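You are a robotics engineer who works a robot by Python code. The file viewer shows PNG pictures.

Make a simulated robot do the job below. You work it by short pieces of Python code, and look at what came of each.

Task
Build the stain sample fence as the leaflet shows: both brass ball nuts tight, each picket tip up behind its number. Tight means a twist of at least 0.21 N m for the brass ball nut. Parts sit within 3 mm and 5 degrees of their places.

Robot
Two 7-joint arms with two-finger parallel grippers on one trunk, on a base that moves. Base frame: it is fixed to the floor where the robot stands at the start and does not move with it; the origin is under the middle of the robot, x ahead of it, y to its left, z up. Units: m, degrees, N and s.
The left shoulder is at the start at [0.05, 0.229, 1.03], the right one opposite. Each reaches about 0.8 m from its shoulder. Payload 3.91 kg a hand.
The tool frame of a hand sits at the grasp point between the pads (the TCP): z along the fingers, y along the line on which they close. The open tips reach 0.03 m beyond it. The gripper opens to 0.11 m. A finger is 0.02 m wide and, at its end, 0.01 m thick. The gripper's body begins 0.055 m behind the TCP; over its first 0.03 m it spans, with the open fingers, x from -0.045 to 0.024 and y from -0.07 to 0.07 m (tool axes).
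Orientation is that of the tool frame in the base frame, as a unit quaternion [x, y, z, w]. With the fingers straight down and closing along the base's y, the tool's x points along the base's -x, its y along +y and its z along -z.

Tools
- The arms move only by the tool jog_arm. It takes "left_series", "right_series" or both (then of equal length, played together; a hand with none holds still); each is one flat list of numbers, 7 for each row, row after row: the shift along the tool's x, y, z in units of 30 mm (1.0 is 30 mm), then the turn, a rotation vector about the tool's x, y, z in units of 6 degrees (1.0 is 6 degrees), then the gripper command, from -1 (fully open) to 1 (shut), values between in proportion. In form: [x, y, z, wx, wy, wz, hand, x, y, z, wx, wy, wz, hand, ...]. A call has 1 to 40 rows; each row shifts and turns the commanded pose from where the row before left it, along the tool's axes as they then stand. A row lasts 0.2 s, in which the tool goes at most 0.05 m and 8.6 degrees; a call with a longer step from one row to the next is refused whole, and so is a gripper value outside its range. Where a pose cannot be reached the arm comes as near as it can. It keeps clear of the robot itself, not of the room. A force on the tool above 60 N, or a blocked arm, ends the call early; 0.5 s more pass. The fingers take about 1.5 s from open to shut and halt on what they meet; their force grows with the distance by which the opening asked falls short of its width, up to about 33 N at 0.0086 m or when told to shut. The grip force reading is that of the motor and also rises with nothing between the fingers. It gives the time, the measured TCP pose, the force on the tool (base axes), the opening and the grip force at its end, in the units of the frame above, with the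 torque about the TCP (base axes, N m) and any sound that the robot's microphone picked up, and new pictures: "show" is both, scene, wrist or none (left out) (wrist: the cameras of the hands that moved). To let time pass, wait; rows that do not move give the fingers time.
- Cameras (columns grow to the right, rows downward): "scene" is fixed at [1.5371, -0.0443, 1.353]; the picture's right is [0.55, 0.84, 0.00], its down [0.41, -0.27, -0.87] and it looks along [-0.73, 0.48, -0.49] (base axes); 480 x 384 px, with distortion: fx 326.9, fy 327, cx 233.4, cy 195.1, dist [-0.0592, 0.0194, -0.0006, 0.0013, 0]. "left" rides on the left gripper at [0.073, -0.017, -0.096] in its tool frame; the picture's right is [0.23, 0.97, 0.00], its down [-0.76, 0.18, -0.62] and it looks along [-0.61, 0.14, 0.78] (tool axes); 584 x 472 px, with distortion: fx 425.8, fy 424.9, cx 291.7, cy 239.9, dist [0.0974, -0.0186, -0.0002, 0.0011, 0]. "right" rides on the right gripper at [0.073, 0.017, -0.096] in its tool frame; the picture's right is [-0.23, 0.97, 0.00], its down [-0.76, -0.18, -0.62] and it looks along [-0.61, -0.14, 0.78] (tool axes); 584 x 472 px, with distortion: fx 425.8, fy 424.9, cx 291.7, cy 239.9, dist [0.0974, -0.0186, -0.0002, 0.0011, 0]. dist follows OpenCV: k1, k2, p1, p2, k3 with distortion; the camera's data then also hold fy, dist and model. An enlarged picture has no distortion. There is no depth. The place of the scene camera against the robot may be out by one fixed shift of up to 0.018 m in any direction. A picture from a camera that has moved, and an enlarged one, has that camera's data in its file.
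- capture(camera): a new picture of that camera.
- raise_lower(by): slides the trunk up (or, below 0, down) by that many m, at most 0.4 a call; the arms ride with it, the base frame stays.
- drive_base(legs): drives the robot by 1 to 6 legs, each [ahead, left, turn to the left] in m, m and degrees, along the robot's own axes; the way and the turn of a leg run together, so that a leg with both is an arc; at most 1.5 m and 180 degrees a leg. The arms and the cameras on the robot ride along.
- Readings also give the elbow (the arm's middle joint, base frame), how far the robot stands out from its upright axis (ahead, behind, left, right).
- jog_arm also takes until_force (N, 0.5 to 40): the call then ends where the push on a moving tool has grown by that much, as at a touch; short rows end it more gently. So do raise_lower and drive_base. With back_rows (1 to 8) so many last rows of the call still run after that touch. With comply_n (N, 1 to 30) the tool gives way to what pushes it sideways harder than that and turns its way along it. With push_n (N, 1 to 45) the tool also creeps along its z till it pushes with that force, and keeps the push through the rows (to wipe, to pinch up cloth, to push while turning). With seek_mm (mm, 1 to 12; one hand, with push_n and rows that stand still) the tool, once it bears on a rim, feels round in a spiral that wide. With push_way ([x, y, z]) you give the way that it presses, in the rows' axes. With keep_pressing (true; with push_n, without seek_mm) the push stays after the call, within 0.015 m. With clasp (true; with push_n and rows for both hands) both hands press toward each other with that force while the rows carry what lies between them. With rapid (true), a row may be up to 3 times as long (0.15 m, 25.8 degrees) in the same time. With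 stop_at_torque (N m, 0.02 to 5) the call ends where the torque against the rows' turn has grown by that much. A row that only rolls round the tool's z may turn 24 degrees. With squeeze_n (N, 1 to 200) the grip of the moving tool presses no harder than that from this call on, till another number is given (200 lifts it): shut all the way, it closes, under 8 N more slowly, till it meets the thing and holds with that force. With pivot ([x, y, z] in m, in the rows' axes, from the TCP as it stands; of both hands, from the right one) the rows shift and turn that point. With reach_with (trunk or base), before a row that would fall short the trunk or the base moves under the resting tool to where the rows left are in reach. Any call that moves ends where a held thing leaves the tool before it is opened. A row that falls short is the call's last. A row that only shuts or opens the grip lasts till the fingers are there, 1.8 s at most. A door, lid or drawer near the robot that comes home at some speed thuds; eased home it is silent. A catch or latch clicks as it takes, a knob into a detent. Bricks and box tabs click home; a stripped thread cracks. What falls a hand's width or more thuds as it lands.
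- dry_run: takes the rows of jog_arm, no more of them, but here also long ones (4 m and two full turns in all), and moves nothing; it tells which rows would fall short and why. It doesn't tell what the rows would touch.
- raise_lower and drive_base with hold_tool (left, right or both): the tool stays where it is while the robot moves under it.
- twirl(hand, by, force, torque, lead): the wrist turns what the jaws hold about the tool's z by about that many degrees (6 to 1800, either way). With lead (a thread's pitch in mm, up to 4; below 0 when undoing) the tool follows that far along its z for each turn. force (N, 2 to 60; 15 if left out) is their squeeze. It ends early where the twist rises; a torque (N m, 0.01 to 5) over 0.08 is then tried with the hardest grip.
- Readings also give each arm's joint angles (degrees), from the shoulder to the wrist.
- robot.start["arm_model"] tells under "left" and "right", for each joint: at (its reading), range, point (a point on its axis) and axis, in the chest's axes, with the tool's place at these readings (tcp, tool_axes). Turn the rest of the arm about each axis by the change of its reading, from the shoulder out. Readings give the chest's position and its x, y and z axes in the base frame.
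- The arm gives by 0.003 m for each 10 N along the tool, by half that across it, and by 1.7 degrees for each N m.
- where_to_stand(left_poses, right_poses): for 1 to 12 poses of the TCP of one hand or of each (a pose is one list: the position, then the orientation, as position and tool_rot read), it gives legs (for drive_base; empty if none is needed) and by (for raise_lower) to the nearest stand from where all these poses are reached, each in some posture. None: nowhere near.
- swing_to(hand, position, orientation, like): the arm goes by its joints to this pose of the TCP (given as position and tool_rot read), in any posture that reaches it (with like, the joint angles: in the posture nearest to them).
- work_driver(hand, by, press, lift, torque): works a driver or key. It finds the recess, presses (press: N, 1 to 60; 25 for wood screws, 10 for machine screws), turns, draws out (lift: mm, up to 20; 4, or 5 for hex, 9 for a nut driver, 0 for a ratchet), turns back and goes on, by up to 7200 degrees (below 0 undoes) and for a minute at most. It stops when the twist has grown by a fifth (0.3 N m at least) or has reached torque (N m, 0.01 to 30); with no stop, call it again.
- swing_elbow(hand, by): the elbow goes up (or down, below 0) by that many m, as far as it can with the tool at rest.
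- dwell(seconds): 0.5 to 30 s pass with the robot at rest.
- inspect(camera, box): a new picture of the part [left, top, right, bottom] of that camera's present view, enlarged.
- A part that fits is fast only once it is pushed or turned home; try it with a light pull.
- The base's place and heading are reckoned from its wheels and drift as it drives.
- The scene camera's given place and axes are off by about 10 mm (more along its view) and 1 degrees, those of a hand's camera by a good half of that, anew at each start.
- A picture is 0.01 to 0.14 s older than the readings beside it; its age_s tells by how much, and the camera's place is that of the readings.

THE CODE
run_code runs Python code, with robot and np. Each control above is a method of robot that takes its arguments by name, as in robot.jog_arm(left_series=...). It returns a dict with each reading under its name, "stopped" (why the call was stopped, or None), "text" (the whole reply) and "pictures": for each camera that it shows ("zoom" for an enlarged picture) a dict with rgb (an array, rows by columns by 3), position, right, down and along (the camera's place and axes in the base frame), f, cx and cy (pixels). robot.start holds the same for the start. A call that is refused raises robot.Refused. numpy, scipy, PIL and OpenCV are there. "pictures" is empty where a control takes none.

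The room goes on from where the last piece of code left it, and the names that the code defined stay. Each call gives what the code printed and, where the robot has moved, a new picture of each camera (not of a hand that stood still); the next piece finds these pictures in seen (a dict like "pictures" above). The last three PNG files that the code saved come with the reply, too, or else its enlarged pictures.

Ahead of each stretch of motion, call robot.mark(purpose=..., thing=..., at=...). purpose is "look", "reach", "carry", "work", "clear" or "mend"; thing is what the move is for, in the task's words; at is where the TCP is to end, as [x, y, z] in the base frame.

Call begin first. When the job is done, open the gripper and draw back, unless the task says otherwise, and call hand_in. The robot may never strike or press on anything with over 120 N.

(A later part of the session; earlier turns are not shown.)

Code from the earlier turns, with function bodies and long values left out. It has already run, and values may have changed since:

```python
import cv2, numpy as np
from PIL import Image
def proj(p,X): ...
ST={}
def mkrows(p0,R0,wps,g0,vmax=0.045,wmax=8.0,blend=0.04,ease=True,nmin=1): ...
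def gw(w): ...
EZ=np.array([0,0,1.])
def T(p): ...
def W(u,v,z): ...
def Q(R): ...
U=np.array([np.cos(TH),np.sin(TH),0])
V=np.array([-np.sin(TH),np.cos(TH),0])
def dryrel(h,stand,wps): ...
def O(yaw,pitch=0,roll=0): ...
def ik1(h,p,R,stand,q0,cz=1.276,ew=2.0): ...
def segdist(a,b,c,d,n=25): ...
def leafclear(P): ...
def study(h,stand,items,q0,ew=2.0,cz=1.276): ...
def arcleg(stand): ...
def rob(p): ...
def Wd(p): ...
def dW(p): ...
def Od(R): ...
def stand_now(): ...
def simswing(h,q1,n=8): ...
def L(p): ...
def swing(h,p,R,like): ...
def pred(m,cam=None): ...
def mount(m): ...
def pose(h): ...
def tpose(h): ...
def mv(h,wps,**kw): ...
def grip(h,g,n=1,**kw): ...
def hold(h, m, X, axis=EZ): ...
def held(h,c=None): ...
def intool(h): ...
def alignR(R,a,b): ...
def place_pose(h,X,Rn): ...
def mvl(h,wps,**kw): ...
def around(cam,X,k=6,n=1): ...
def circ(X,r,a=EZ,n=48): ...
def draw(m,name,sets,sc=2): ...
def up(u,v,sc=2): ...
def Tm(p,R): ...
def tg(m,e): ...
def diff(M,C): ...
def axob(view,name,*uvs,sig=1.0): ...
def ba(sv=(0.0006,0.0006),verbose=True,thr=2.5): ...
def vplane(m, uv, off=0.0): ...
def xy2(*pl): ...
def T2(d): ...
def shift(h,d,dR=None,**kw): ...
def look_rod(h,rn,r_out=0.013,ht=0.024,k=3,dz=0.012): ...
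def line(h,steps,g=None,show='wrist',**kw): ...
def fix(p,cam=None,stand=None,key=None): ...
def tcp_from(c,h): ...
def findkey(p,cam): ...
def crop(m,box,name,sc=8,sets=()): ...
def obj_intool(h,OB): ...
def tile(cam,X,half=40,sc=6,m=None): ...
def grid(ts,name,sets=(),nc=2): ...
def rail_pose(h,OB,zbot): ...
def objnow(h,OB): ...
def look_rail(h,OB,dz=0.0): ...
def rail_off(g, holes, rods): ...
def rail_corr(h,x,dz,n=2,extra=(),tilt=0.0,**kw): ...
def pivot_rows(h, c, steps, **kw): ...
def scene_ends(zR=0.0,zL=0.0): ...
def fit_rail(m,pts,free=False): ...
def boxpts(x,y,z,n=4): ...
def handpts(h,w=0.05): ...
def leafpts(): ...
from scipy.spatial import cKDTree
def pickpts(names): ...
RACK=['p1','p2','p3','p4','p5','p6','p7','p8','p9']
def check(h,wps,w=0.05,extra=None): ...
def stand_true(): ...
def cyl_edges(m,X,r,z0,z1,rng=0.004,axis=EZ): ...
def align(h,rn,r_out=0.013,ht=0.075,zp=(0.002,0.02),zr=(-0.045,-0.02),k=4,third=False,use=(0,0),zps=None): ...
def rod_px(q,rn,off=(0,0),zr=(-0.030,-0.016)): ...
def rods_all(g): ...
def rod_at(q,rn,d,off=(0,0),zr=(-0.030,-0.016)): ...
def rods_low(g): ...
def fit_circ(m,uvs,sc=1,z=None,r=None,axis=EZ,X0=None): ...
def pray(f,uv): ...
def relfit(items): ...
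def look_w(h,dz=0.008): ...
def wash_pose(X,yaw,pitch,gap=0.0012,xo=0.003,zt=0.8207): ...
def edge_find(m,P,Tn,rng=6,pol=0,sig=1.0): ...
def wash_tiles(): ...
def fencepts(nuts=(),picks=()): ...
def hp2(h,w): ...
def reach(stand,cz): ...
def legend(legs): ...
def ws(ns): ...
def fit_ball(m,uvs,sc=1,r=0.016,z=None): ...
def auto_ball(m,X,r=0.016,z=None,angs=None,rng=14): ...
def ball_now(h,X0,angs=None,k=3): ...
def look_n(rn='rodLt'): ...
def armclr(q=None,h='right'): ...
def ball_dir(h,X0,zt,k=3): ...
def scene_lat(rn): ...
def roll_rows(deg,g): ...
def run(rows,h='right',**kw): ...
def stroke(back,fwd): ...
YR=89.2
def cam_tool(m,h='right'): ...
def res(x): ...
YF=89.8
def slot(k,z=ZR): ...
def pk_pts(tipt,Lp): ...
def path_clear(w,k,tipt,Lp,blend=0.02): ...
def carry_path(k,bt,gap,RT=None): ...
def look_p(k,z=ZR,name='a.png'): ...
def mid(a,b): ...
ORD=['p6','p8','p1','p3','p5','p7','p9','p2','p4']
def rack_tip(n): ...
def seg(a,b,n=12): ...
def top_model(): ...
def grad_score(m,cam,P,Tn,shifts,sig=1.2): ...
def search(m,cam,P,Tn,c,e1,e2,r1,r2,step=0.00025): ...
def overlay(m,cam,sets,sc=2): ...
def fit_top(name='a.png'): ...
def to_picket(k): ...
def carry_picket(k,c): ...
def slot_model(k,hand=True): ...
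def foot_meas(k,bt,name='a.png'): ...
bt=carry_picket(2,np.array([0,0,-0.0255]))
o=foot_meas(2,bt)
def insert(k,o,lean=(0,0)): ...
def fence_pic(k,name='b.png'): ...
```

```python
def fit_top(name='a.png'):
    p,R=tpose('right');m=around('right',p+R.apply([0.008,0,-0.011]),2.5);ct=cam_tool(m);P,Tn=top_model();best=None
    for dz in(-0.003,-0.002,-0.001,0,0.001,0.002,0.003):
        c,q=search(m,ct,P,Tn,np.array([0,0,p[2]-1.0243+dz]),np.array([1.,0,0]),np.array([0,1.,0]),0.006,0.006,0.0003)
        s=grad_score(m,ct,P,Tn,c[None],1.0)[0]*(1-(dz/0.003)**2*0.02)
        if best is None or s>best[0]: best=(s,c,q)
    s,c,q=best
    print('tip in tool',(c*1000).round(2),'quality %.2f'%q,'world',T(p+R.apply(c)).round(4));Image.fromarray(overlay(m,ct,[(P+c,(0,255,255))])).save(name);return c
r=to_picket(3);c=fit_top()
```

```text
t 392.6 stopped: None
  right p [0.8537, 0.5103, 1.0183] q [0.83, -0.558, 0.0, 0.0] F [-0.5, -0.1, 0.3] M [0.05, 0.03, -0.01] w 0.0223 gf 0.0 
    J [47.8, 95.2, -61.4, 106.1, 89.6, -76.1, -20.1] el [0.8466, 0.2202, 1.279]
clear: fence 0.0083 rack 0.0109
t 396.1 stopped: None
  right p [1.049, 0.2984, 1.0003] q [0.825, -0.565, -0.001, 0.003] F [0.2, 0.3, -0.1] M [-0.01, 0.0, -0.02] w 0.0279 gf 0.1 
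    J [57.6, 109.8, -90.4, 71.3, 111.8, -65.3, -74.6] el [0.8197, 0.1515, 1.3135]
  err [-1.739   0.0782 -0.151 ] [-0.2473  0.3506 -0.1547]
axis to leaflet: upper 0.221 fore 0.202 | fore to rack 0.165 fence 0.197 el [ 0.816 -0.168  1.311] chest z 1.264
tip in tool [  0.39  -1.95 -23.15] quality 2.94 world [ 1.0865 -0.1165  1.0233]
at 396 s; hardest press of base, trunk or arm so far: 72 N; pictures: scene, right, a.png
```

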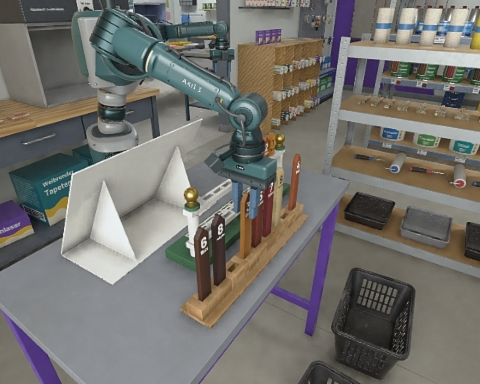

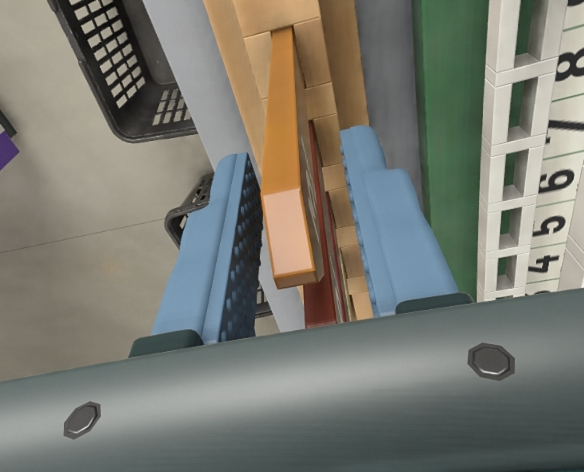

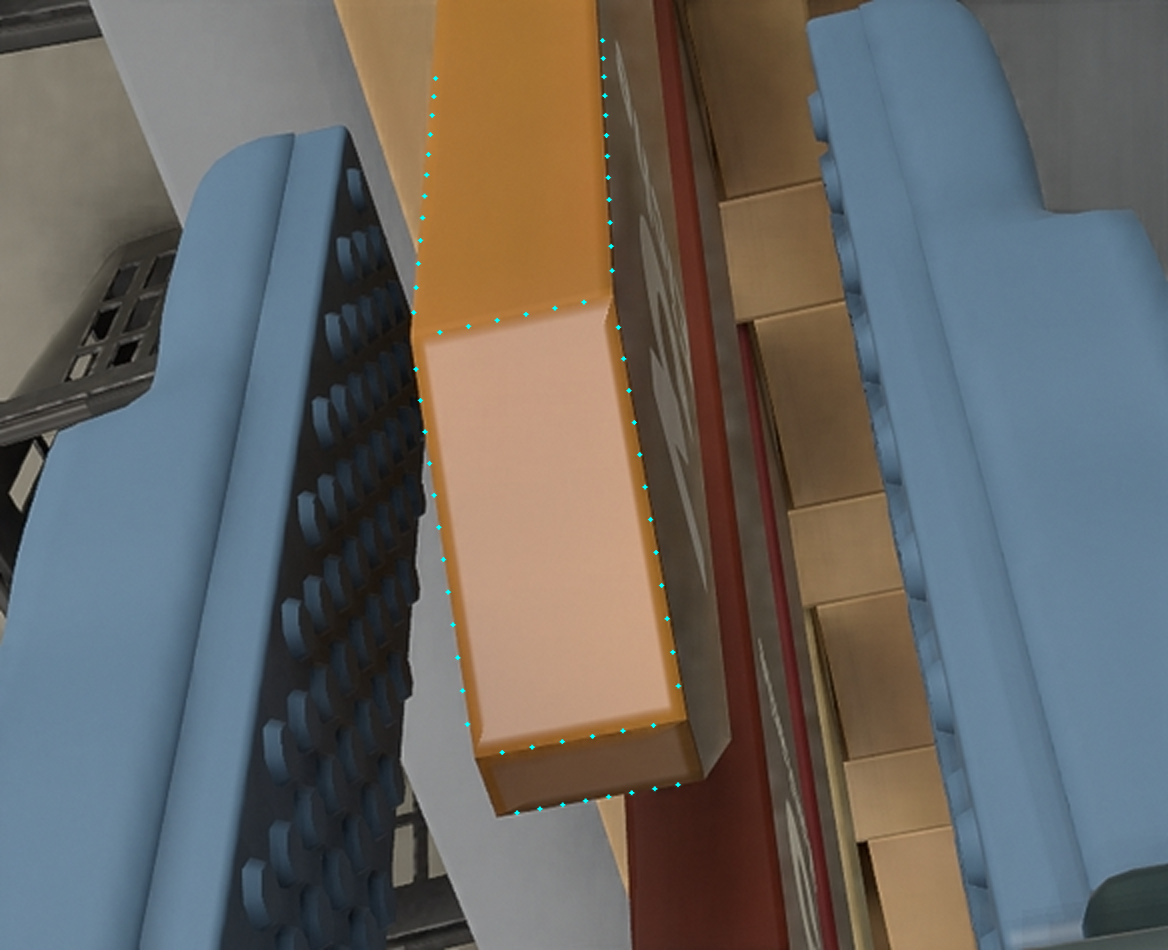

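```python
def centre(c):
    p,R=tpose('right');yv=R.inv().apply(-EZ)[1];y=c[1]+yv*0.08
    if abs(y)>0.0009: line('right',[R.apply([0,y*0.7,0]),R.apply([0,y*0.3,0])],g=[gw(0.022),gw(0.018)],show='none')
    print('y %.2f'%(y*1000))
centre(c);bt=carry_picket(3,c);o=foot_meas(3,bt)
```

```text
t 396.8 stopped: None
  right p [1.0523, 0.3004, 1.0006] q [0.825, -0.565, -0.001, 0.003] F [0.1, -0.6, 1.0] M [0.01, -0.02, -0.01] w 0.0182 gf 0.0 
    J [57.7, 109.2, -90.2, 70.2, 111.9, -65.7, -75.0] el [0.8184, 0.1532, 1.3093]
  moved [ 2.8 -0.2  0.2] asked [ 2.5 -0.  -0. ] at [ 1.0871 -0.1163  1.0003]
y -2.53
t 397.4 stopped: None
  right p [1.0523, 0.3004, 1.0005] q [0.825, -0.565, -0.001, 0.003] F [-0.4, -0.6, 0.4] M [-0.03, -0.01, 0.01] w 0.0092 gf 32.6 
    J [57.7, 109.2, -90.3, 70.1, 111.9, -65.7, -75.0] el [0.8184, 0.1532, 1.3093]
picket to fence 0.0102 to rack pickets 0.0222, sideways while in rack 0.0000
t 400.5 stopped: None
  right p [0.8624, 0.4784, 1.1519] q [0.829, -0.559, 0.001, -0.002] F [0.1, -0.2, -0.4] M [-0.01, -0.03, 0.02] w 0.0091 gf 32.8 
    J [47.9, 105.7, -42.5, 108.2, 101.7, -92.8, -24.7] el [0.8303, 0.1807, 1.3232]
  err [-1.3925 -0.7215 -0.9335] [ 0.2146 -0.3098  0.1531]
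axis to leaflet: upper 0.226 fore 0.237 | fore to rack 0.335 fence 0.329 el [ 0.835 -0.144  1.323] chest z 1.264
slot shift hand [ 0.5 -1.8  0. ] scene [-0.7  1.3  0. ] foot in tool [  0.1  -0.1 168.8] q [6.4 1.2 4.6] ray step 0.4
OFFSET u,v,gap [-1.2   1.66  4.67] | hand tilt [ 0.08 -0.37  0.15]
at 400 s; hardest press of base, trunk or arm so far: 72 N; pictures: scene, right, a.png
```

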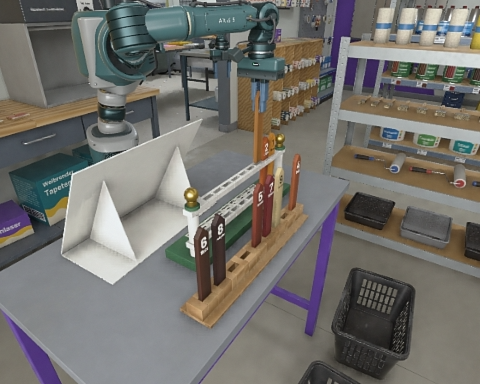

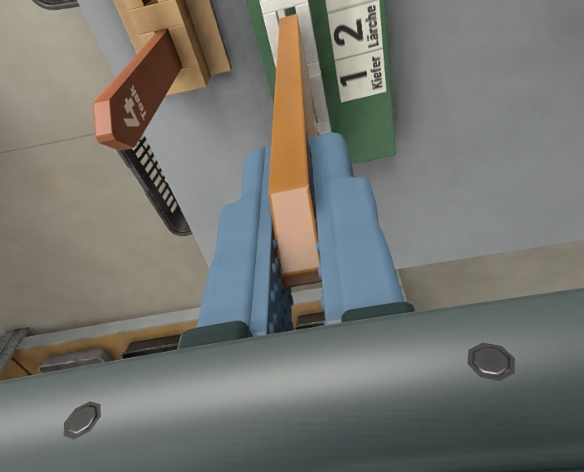

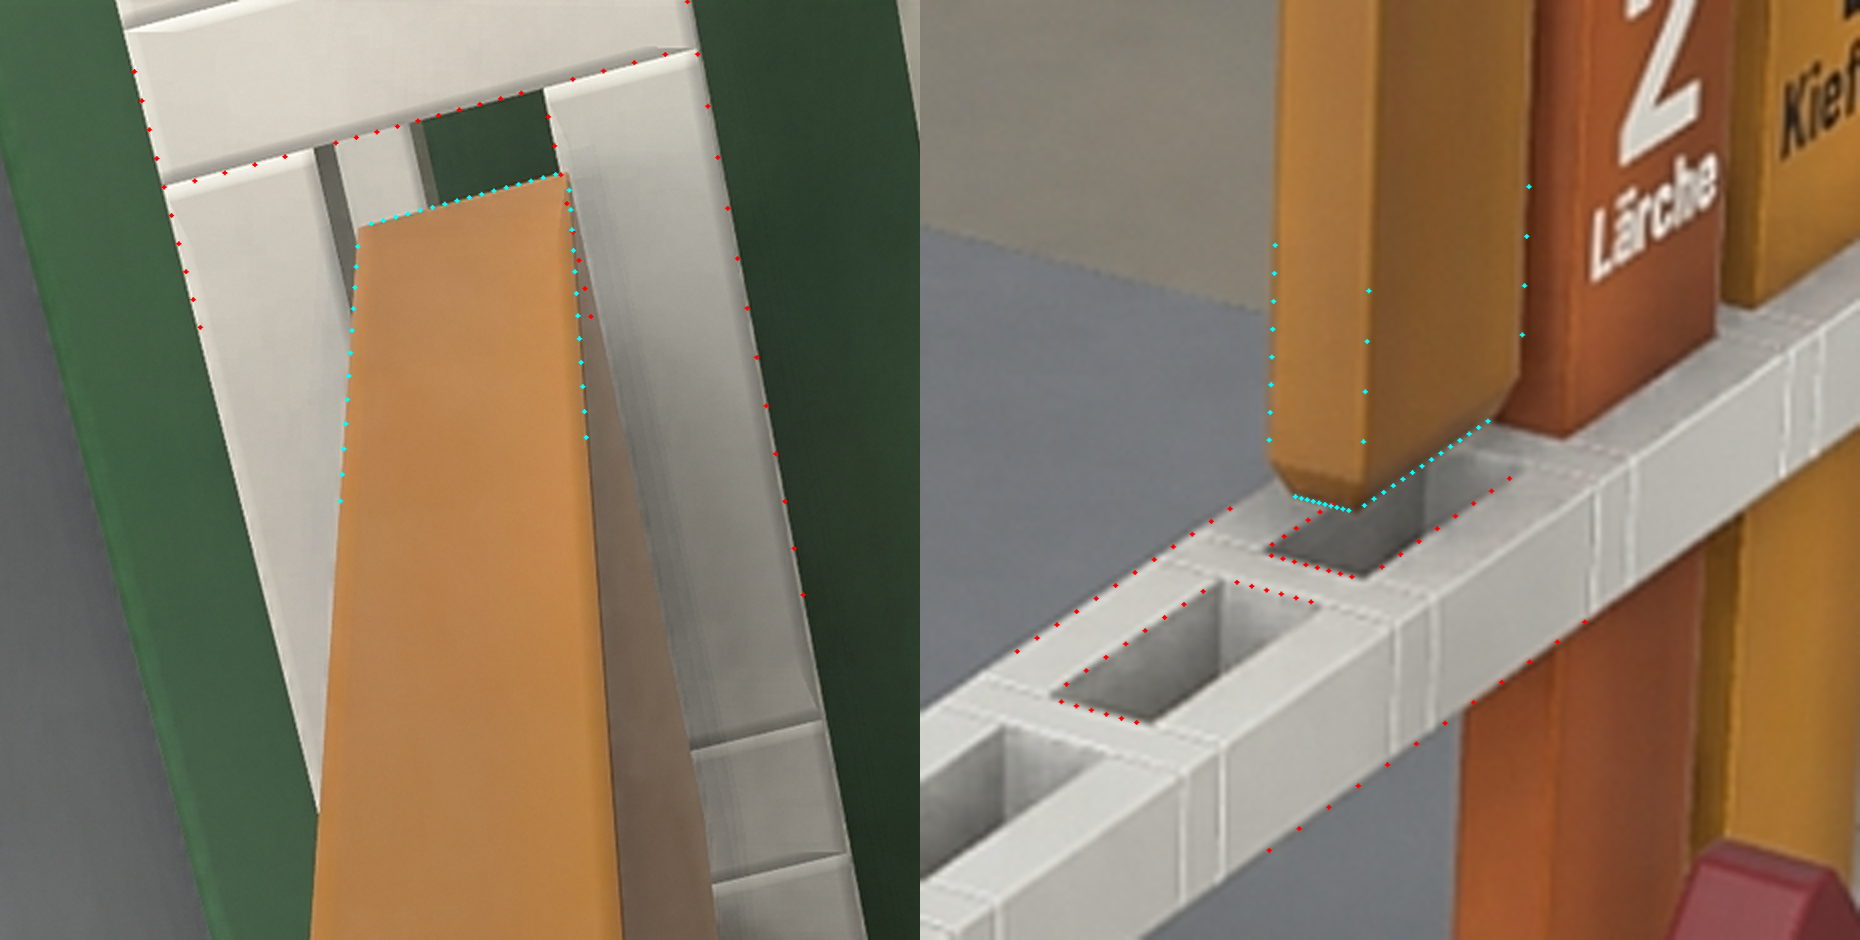

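```python
ft=insert(3,o,(0.0005,0.0009));fence_pic(3)
```

```text
t 407.1 stopped: stopped in row 29 (right hand): the force on the tool changed by as much as was asked; the commanded pose now lies on the row's line, as far along as the tool got
  right p [0.8664, 0.4771, 1.0199] q [0.829, -0.559, 0.001, -0.001] F [-0.8, 1.5, 0.7] M [0.14, 0.11, 0.0] w 0.0091 gf 33.4 
    J [40.5, 102.7, -59.0, 108.4, 93.7, -70.3, -24.1] el [0.8343, 0.1959, 1.3123]
  moved [   1.9   -0.4 -132.8] asked [   1.7   -0.8 -134.4] at [0.9807 0.1194 1.0203]
F [-0.2  1.7  0.7] M [0.17 0.05 0.  ] foot [0.9814 0.1192 0.8484]
at 407 s; hardest press of base, trunk or arm so far: 72 N; pictures: scene, right, b.png
```

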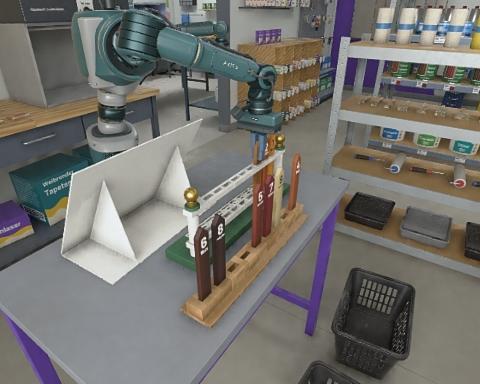

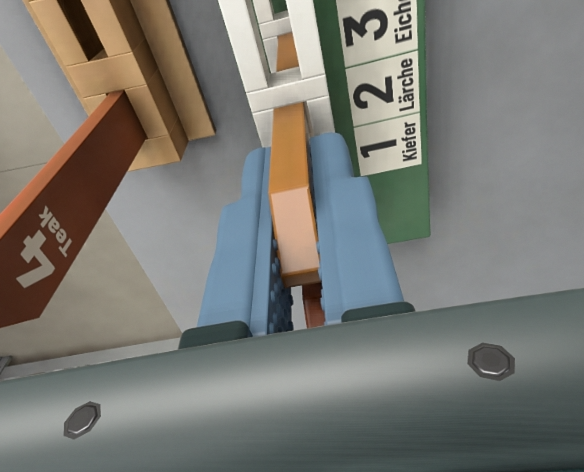

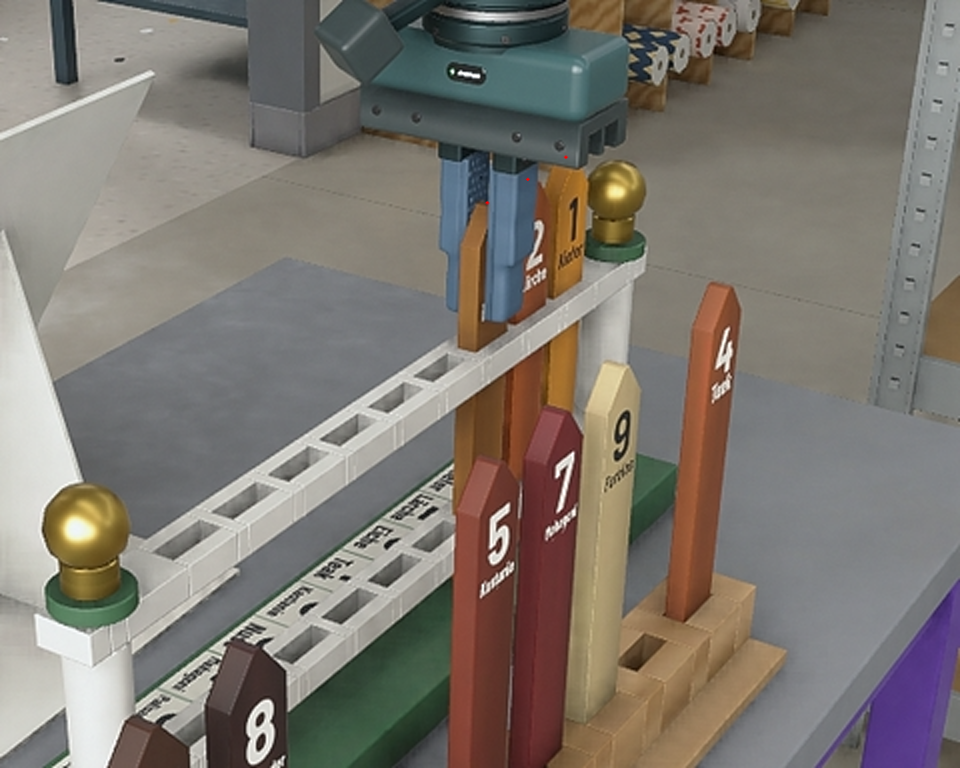

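```python
r=to_picket(4);c=fit_top()
```

```text
t 407.8 stopped: None
  right p [0.8668, 0.4767, 1.0199] q [0.829, -0.559, 0.001, -0.001] F [0.2, 0.4, -0.4] M [-0.01, -0.01, 0.02] w 0.0221 gf 0.1 
    J [40.5, 102.8, -59.0, 108.4, 93.7, -70.3, -24.1] el [0.8343, 0.1959, 1.3123]
clear: fence 0.0095 rack 0.0113
t 410.1 stopped: None
  right p [0.9606, 0.5292, 1.0006] q [0.827, -0.562, 0.0, 0.002] F [-0.6, -0.7, 1.0] M [0.03, -0.02, -0.02] w 0.0282 gf 0.1 
    J [36.9, 85.0, -45.8, 77.5, 88.0, -80.8, -40.5] el [0.8471, 0.2592, 1.2388]
  err [ 1.0868 -2.9372 -0.5216] [-0.1062  0.0778  0.3277]
axis to leaflet: upper 0.158 fore 0.165 | fore to rack 0.166 fence 0.230 el [ 0.882 -0.081  1.24 ] chest z 1.264
tip in tool [ -2.55  -0.99 -23.52] quality 3.50 world [1.0905 0.1326 1.0233]
at 410 s; hardest press of base, trunk or arm so far: 72 N; pictures: scene, right, a.png
```

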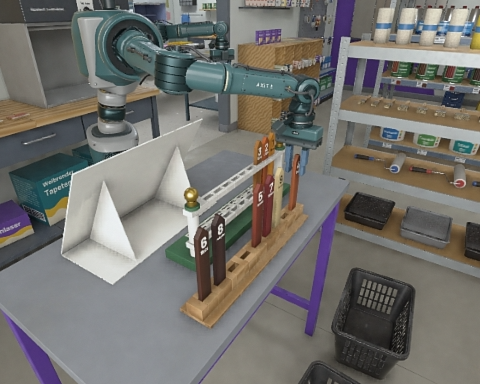

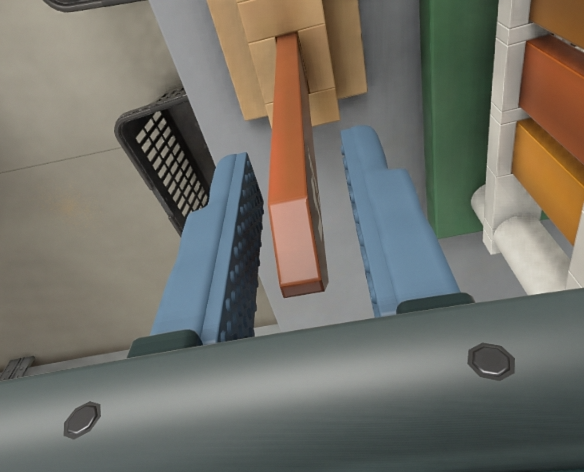

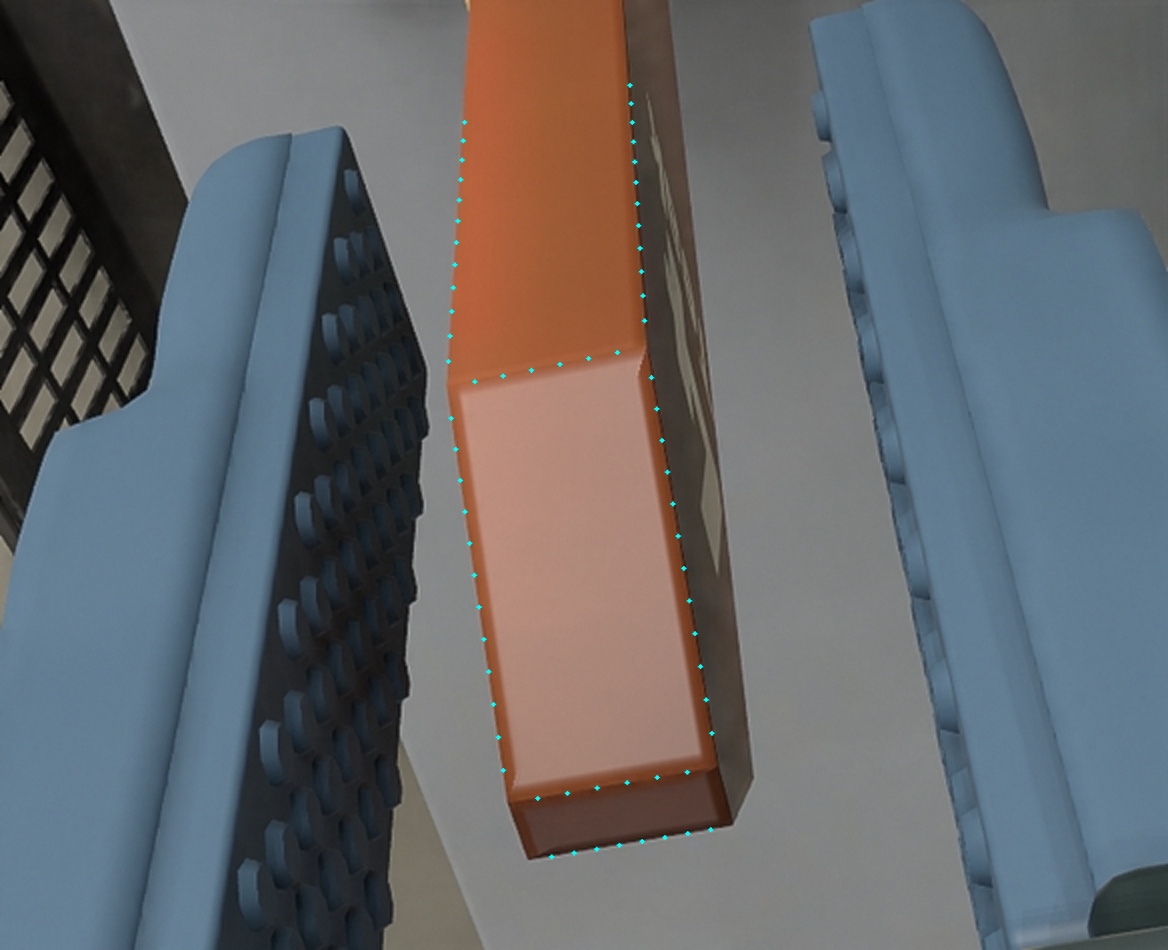

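```python
def carry_picket(k,c):
    grip('right',1,squeeze_n=200,show='none')
    tipt=np.array([c[0],0,c[2]]);bt=tipt+[-0.0003,-0.0002,0.195]
    wr,pT=carry_path(k,bt+[-0.0015,0,0],0.007);path_clear(wr,k,tipt,0.195);RACK.remove('p%d'%k)
    robot.mark(purpose='carry',thing='picket %d'%k,at=L(Wd(pT-EZ*0.134)))
    r=mvl('right',wr,vmax=0.036,blend=0.02,show='none');armclr();return bt
centre(c);bt=carry_picket(4,c);o=foot_meas(4,bt)
```

```text
t 411.1 stopped: None
  right p [0.9627, 0.5309, 1.0005] q [0.827, -0.562, 0.0, 0.002] F [-1.2, -0.5, 0.3] M [0.0, 0.02, 0.02] w 0.0182 gf 0.1 
    J [37.2, 84.5, -45.6, 77.0, 87.7, -81.3, -40.7] el [0.8472, 0.2583, 1.2387]
  moved [1.5 2.4 2. ] asked [ 1.1 -0.  -0. ] at [1.0909 0.1325 1.0017]
y -1.15
t 411.7 stopped: None
  right p [0.9623, 0.5305, 1.0006] q [0.827, -0.562, -0.001, -0.003] F [-0.5, 1.0, 0.1] M [-0.02, -0.04, 0.03] w 0.0093 gf 32.7 
    J [36.8, 85.1, -45.7, 77.8, 88.0, -80.2, -40.4] el [0.8469, 0.2585, 1.2411]
picket to fence 0.0116 to rack pickets 0.0494, sideways while in rack 0.0000
t 413.9 stopped: None
  right p [0.8816, 0.443, 1.156] q [0.827, -0.562, 0.001, 0.003] F [0.4, 0.0, 0.0] M [0.0, -0.01, -0.01] w 0.0092 gf 33.8 
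    J [49.1, 113.3, -47.7, 107.6, 105.5, -89.3, -31.5] el [0.8095, 0.1518, 1.3433]
  err [1.9089 3.1534 1.0866] [-0.3729  0.2132 -0.4231]
axis to leaflet: upper 0.247 fore 0.260 | fore to rack 0.338 fence 0.349 el [ 0.809 -0.163  1.346] chest z 1.265
slot shift hand [-0.1 -1.5  0. ] scene [-0.6  1.1  0. ] foot in tool [ -0.9  -0.1 168.5] q [6.3 1.2 3.9] ray step 1.0
OFFSET u,v,gap [ 2.04 -0.28  7.09] | hand tilt [-0.27  0.34 -0.42]
at 414 s; hardest press of base, trunk or arm so far: 72 N; pictures: scene, right, a.png
```

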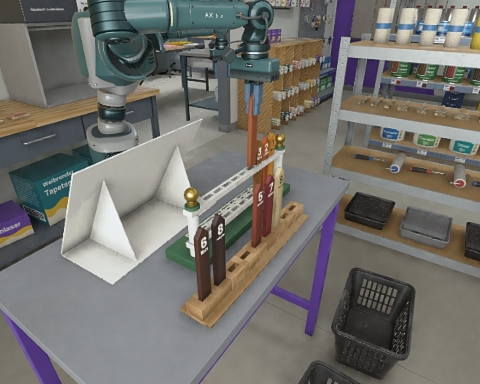

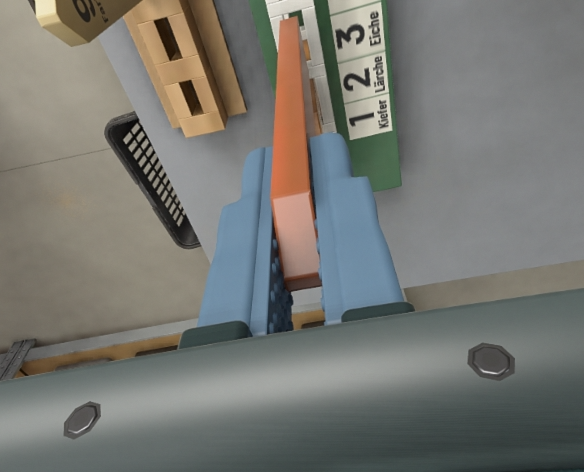

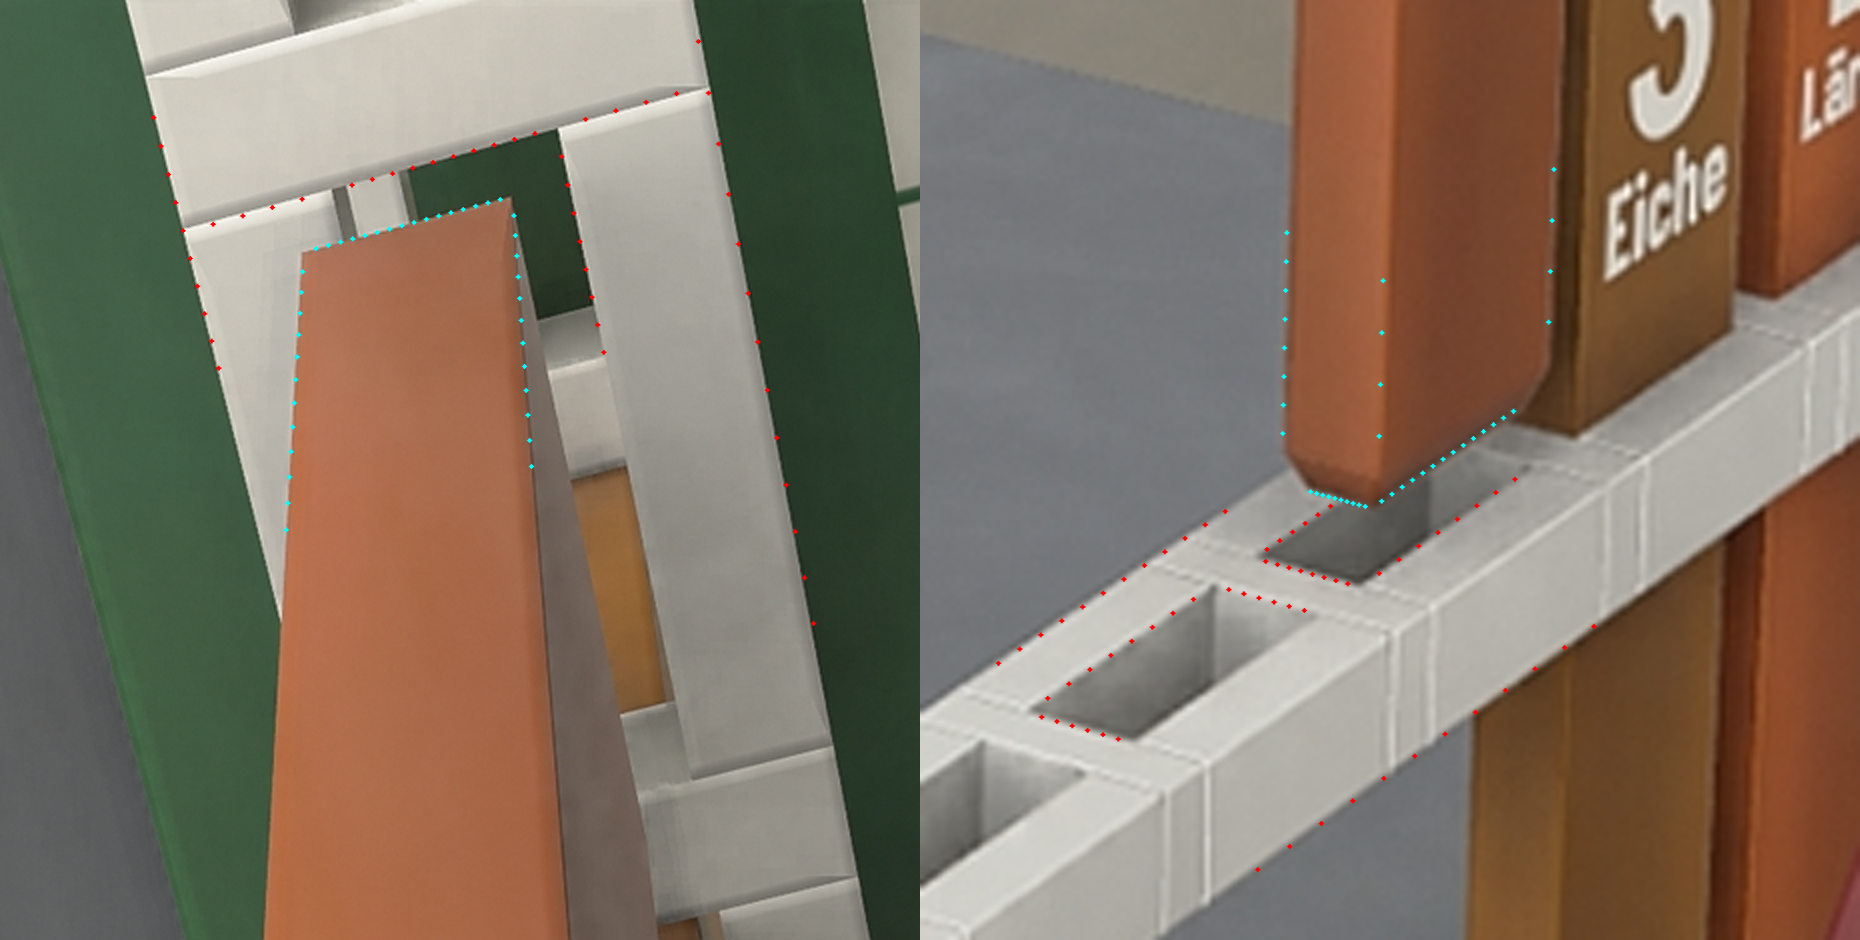

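```python
def insert(k,o,lean=(0,0),rot=(0,0,0)):
    p,R=tpose('right');ft=p+R.apply(bt);w=np.array(rot[0]*U+rot[1]*V+rot[2]*EZ);z0=np.zeros(3)
    d=-o[0]*U-o[1]*V;tot=o[2]+0.1267+0.003;n=int(np.ceil((tot-0.004)/0.005));e=(lean[0]*U+lean[1]*V)/n
    st=[(d*0.75-0.0015*EZ,w*0.75),(d*0.25-0.0025*EZ,w*0.25)]+[(e-EZ*(tot-0.004)/n,z0)]*n
    r=pivot_rows('right',ft,st,until_force=5);p,R=tpose('right');ft=T(p+R.apply(bt))
    ex=[l for l in r['text'].split('\n') if any(k in l for k in('sound','heard','thud','click'))]
    print('F',T(np.array(ST['right_wrist_force'])).round(1),'M',T(np.array(ST['right_moment'])).round(2),'foot',ft.round(4),ex);return ft
ft=insert(4,o,(0,0.0003),(0.5,-0.3,0.4));fence_pic(4)
```

```text
t 420.5 stopped: stopped in row 29 (right hand): the force on the tool changed by as much as was asked; the commanded pose now lies on the row's line, as far along as the tool got
  right p [0.8794, 0.4413, 1.0195] q [0.829, -0.559, -0.001, -0.003] F [0.9, 0.5, 1.6] M [0.0, -0.07, -0.01] w 0.0092 gf 32.8 
    J [44.0, 109.3, -66.6, 109.9, 96.6, -65.7, -29.7] el [0.8194, 0.171, 1.329]
  moved [  -3.3   -0.9 -135.7] turned [ 0.59 -0.54  0.52]
F [1.  0.1 1.6] M [-0.03 -0.06 -0.01] foot [0.9809 0.0829 0.8486] []
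at 421 s; hardest press of base, trunk or arm so far: 72 N; pictures: scene, right, b.png
```

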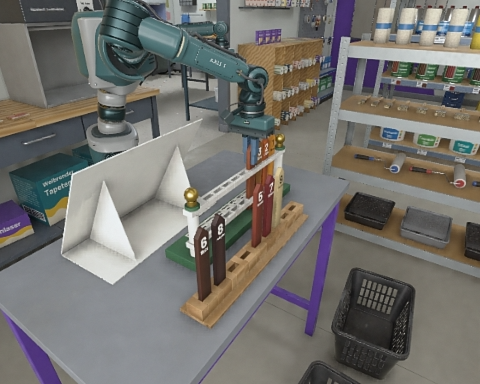

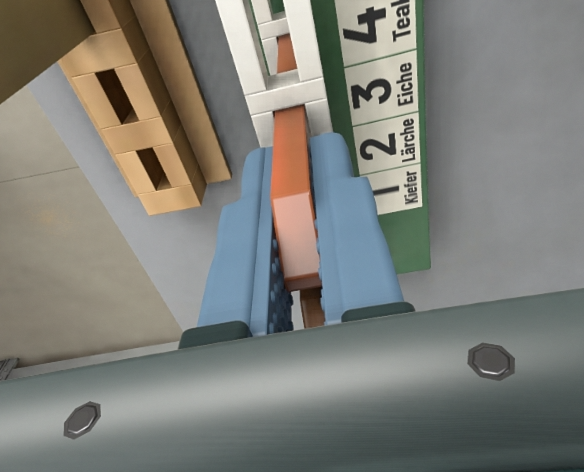

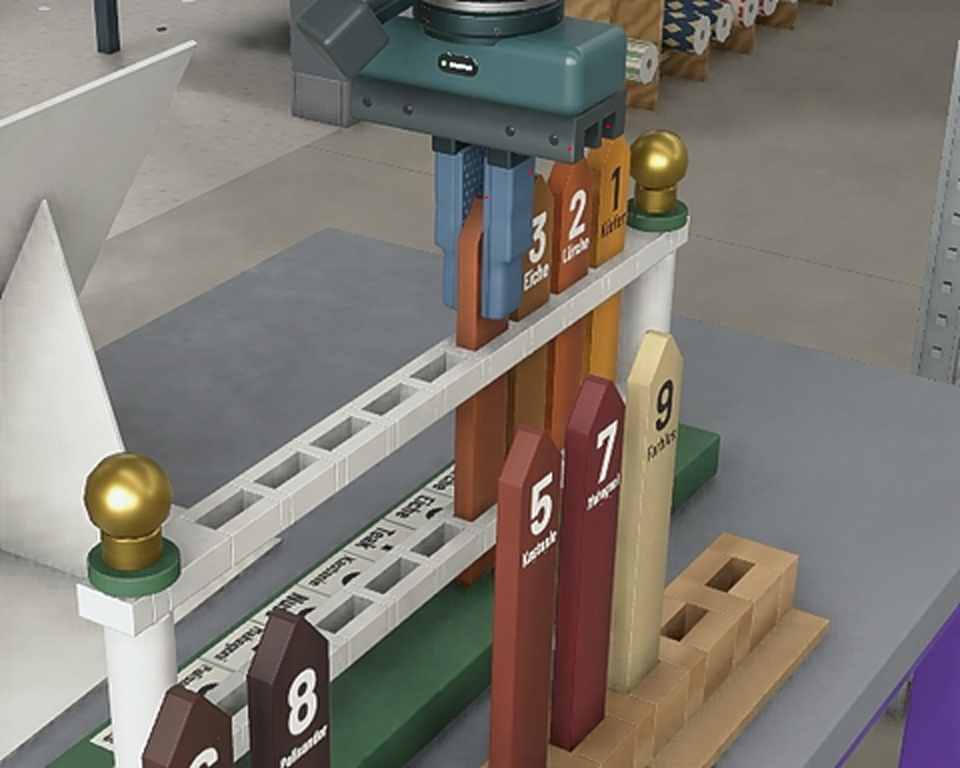

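```python
def rack_tip(n):
    i=ORD.index(n)-2;return W(1.0857+i*0.00078,-0.1668+i*0.05,1.024)
r=to_picket(5);c=fit_top()
```

```text
t 421.1 stopped: None
  right p [0.878, 0.4428, 1.0199] q [0.829, -0.559, -0.001, -0.003] F [0.3, 0.3, -0.5] M [0.02, -0.01, 0.04] w 0.0221 gf 0.1 
    J [44.0, 109.2, -66.5, 110.1, 96.5, -65.7, -29.4] el [0.8244, 0.1696, 1.3294]
clear: fence 0.0099 rack 0.0114
t 424.0 stopped: None
  right p [1.0358, 0.3443, 0.998] q [0.827, -0.562, -0.001, 0.002] F [-0.4, -0.2, -0.7] M [-0.01, 0.02, -0.01] w 0.028 gf 0.1 
    J [48.7, 107.2, -81.1, 74.7, 111.2, -64.4, -68.1] el [0.8281, 0.1719, 1.3164]
  err [ 1.7586 -0.3592 -1.2507] [-0.0896  0.3339  0.2458]
axis to leaflet: upper 0.222 fore 0.210 | fore to rack 0.166 fence 0.212 el [ 0.83  -0.152  1.315] chest z 1.265
tip in tool [ -1.71   1.53 -23.55] quality 2.96 world [ 1.0874 -0.0661  1.0223]
at 424 s; hardest press of base, trunk or arm so far: 72 N; pictures: scene, right, a.png
```

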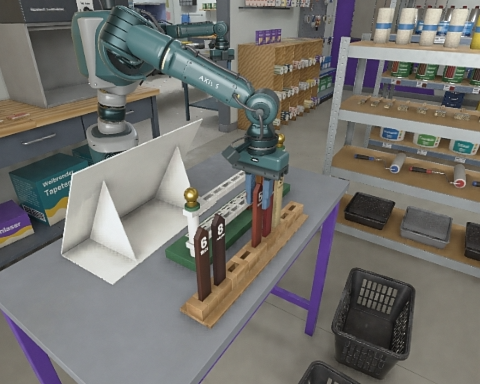

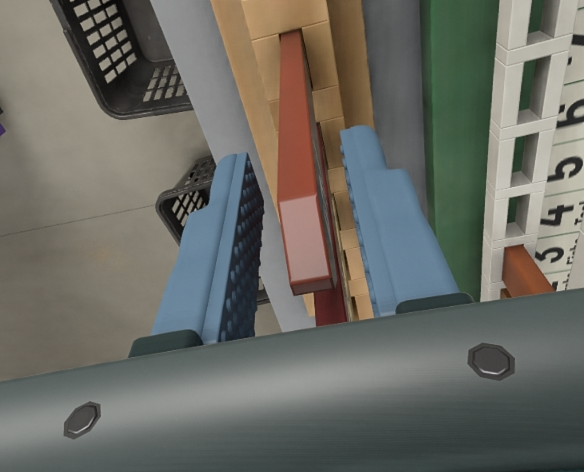

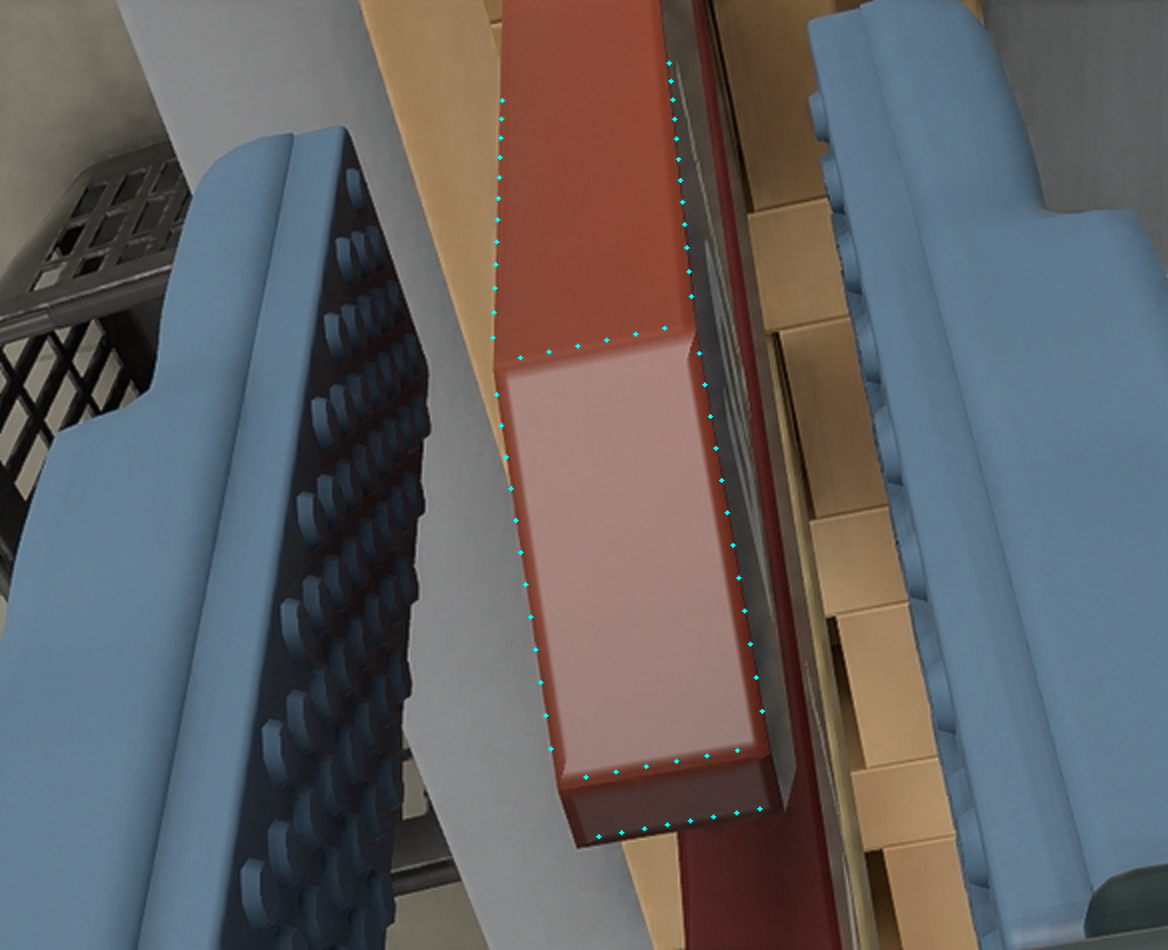

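```python
def centre(c):
    p,R=tpose('right');yv=R.inv().apply(-EZ)[1];y=c[1]+yv*0.08
    if abs(y)>0.0013: line('right',[R.apply([0,y*0.7,0]),R.apply([0,y*0.3,0])],g=[gw(0.022),gw(0.018)],show='none')
    print('y %.2f'%(y*1000))
def tilt_now(c):
    # picket's axis from the tip (re-fitted in the grip) and the foot
    p,R=tpose('right');m=around('right',p+R.apply([0.008,0,-0.011]),2.5);ct=cam_tool(m);P,Tn=top_model()
    a,q=search(m,ct,P,Tn,np.array([c[0],0,c[2]]),np.array([1.,0,0]),np.array([0,1.,0]),0.003,0.001,0.0002)
    mh=around('right',p+R.apply([0.015,0,0.16]),6);t=0.005;S_=[seg((.015,-t,0),(.015,-t,-.05)),seg((.015,t,0),(.015,t,-.05)),seg((.015,-t,0),(.015,t,0),16)];P=np.vstack([s[0] for s in S_]);Tn=np.vstack([s[1] for s in S_])
    b,q=search(mh,cam_tool(mh),P,Tn,np.array([0,0,c[2]+0.192]),np.array([1.,0,0]),np.array([0,1.,0]),0.005,0.003,0.0002)
    ax=T(R.apply(b-a));ax/=-ax[2];yw=np.degrees(T((R*O(YF).inv()).as_rotvec()))[2];rot=np.array([-np.degrees(ax[1]),np.degrees(ax[0]),-yw])
    print('tip',(a*1000).round(1),'foot',(b*1000).round(1),'rot to upright',rot.round(2));return rot
centre(c);bt=carry_picket(5,c);o=foot_meas(5,bt);rot=tilt_now(c)
```

```text
y 1.05
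t 424.7 stopped: None
  right p [1.035, 0.344, 1.0006] q [0.827, -0.562, 0.002, 0.003] F [0.0, -0.8, 0.4] M [-0.01, 0.01, -0.03] w 0.0095 gf 32.9 
    J [48.5, 107.5, -80.9, 75.3, 110.5, -64.2, -67.4] el [0.8264, 0.1703, 1.3151]
picket to fence 0.0116 to rack pickets 0.0219, sideways while in rack 0.0000
t 427.2 stopped: None
  right p [0.8936, 0.4065, 1.1551] q [0.828, -0.561, -0.003, -0.002] F [-0.3, -0.2, -0.5] M [0.0, 0.03, 0.01] w 0.0094 gf 32.7 
    J [48.1, 121.9, -52.6, 108.7, 110.0, -83.2, -38.7] el [0.788, 0.1248, 1.374]
  err [-1.5879  2.3449  2.6393] [ 0.4987  0.2237 -0.2839]
axis to leaflet: upper 0.267 fore 0.280 | fore to rack 0.339 fence 0.361 el [ 0.777 -0.179  1.374] chest z 1.265
slot shift hand [-0.8 -0.6  0. ] scene [-0.7  1.3  0. ] foot in tool [  4.5   1.1 168.4] q [9.  1.2 3.8] ray step 3.0
OFFSET u,v,gap [-1.07 -2.41  6.6 ] | hand tilt [ 0.55  0.02 -0.28]
tip [ -1.8   0.1 -23.6] foot [  4.5   1.1 168.4] rot to upright [ 1.32 -0.34  0.28]
at 427 s; hardest press of base, trunk or arm so far: 72 N; pictures: scene, right, a.png
```

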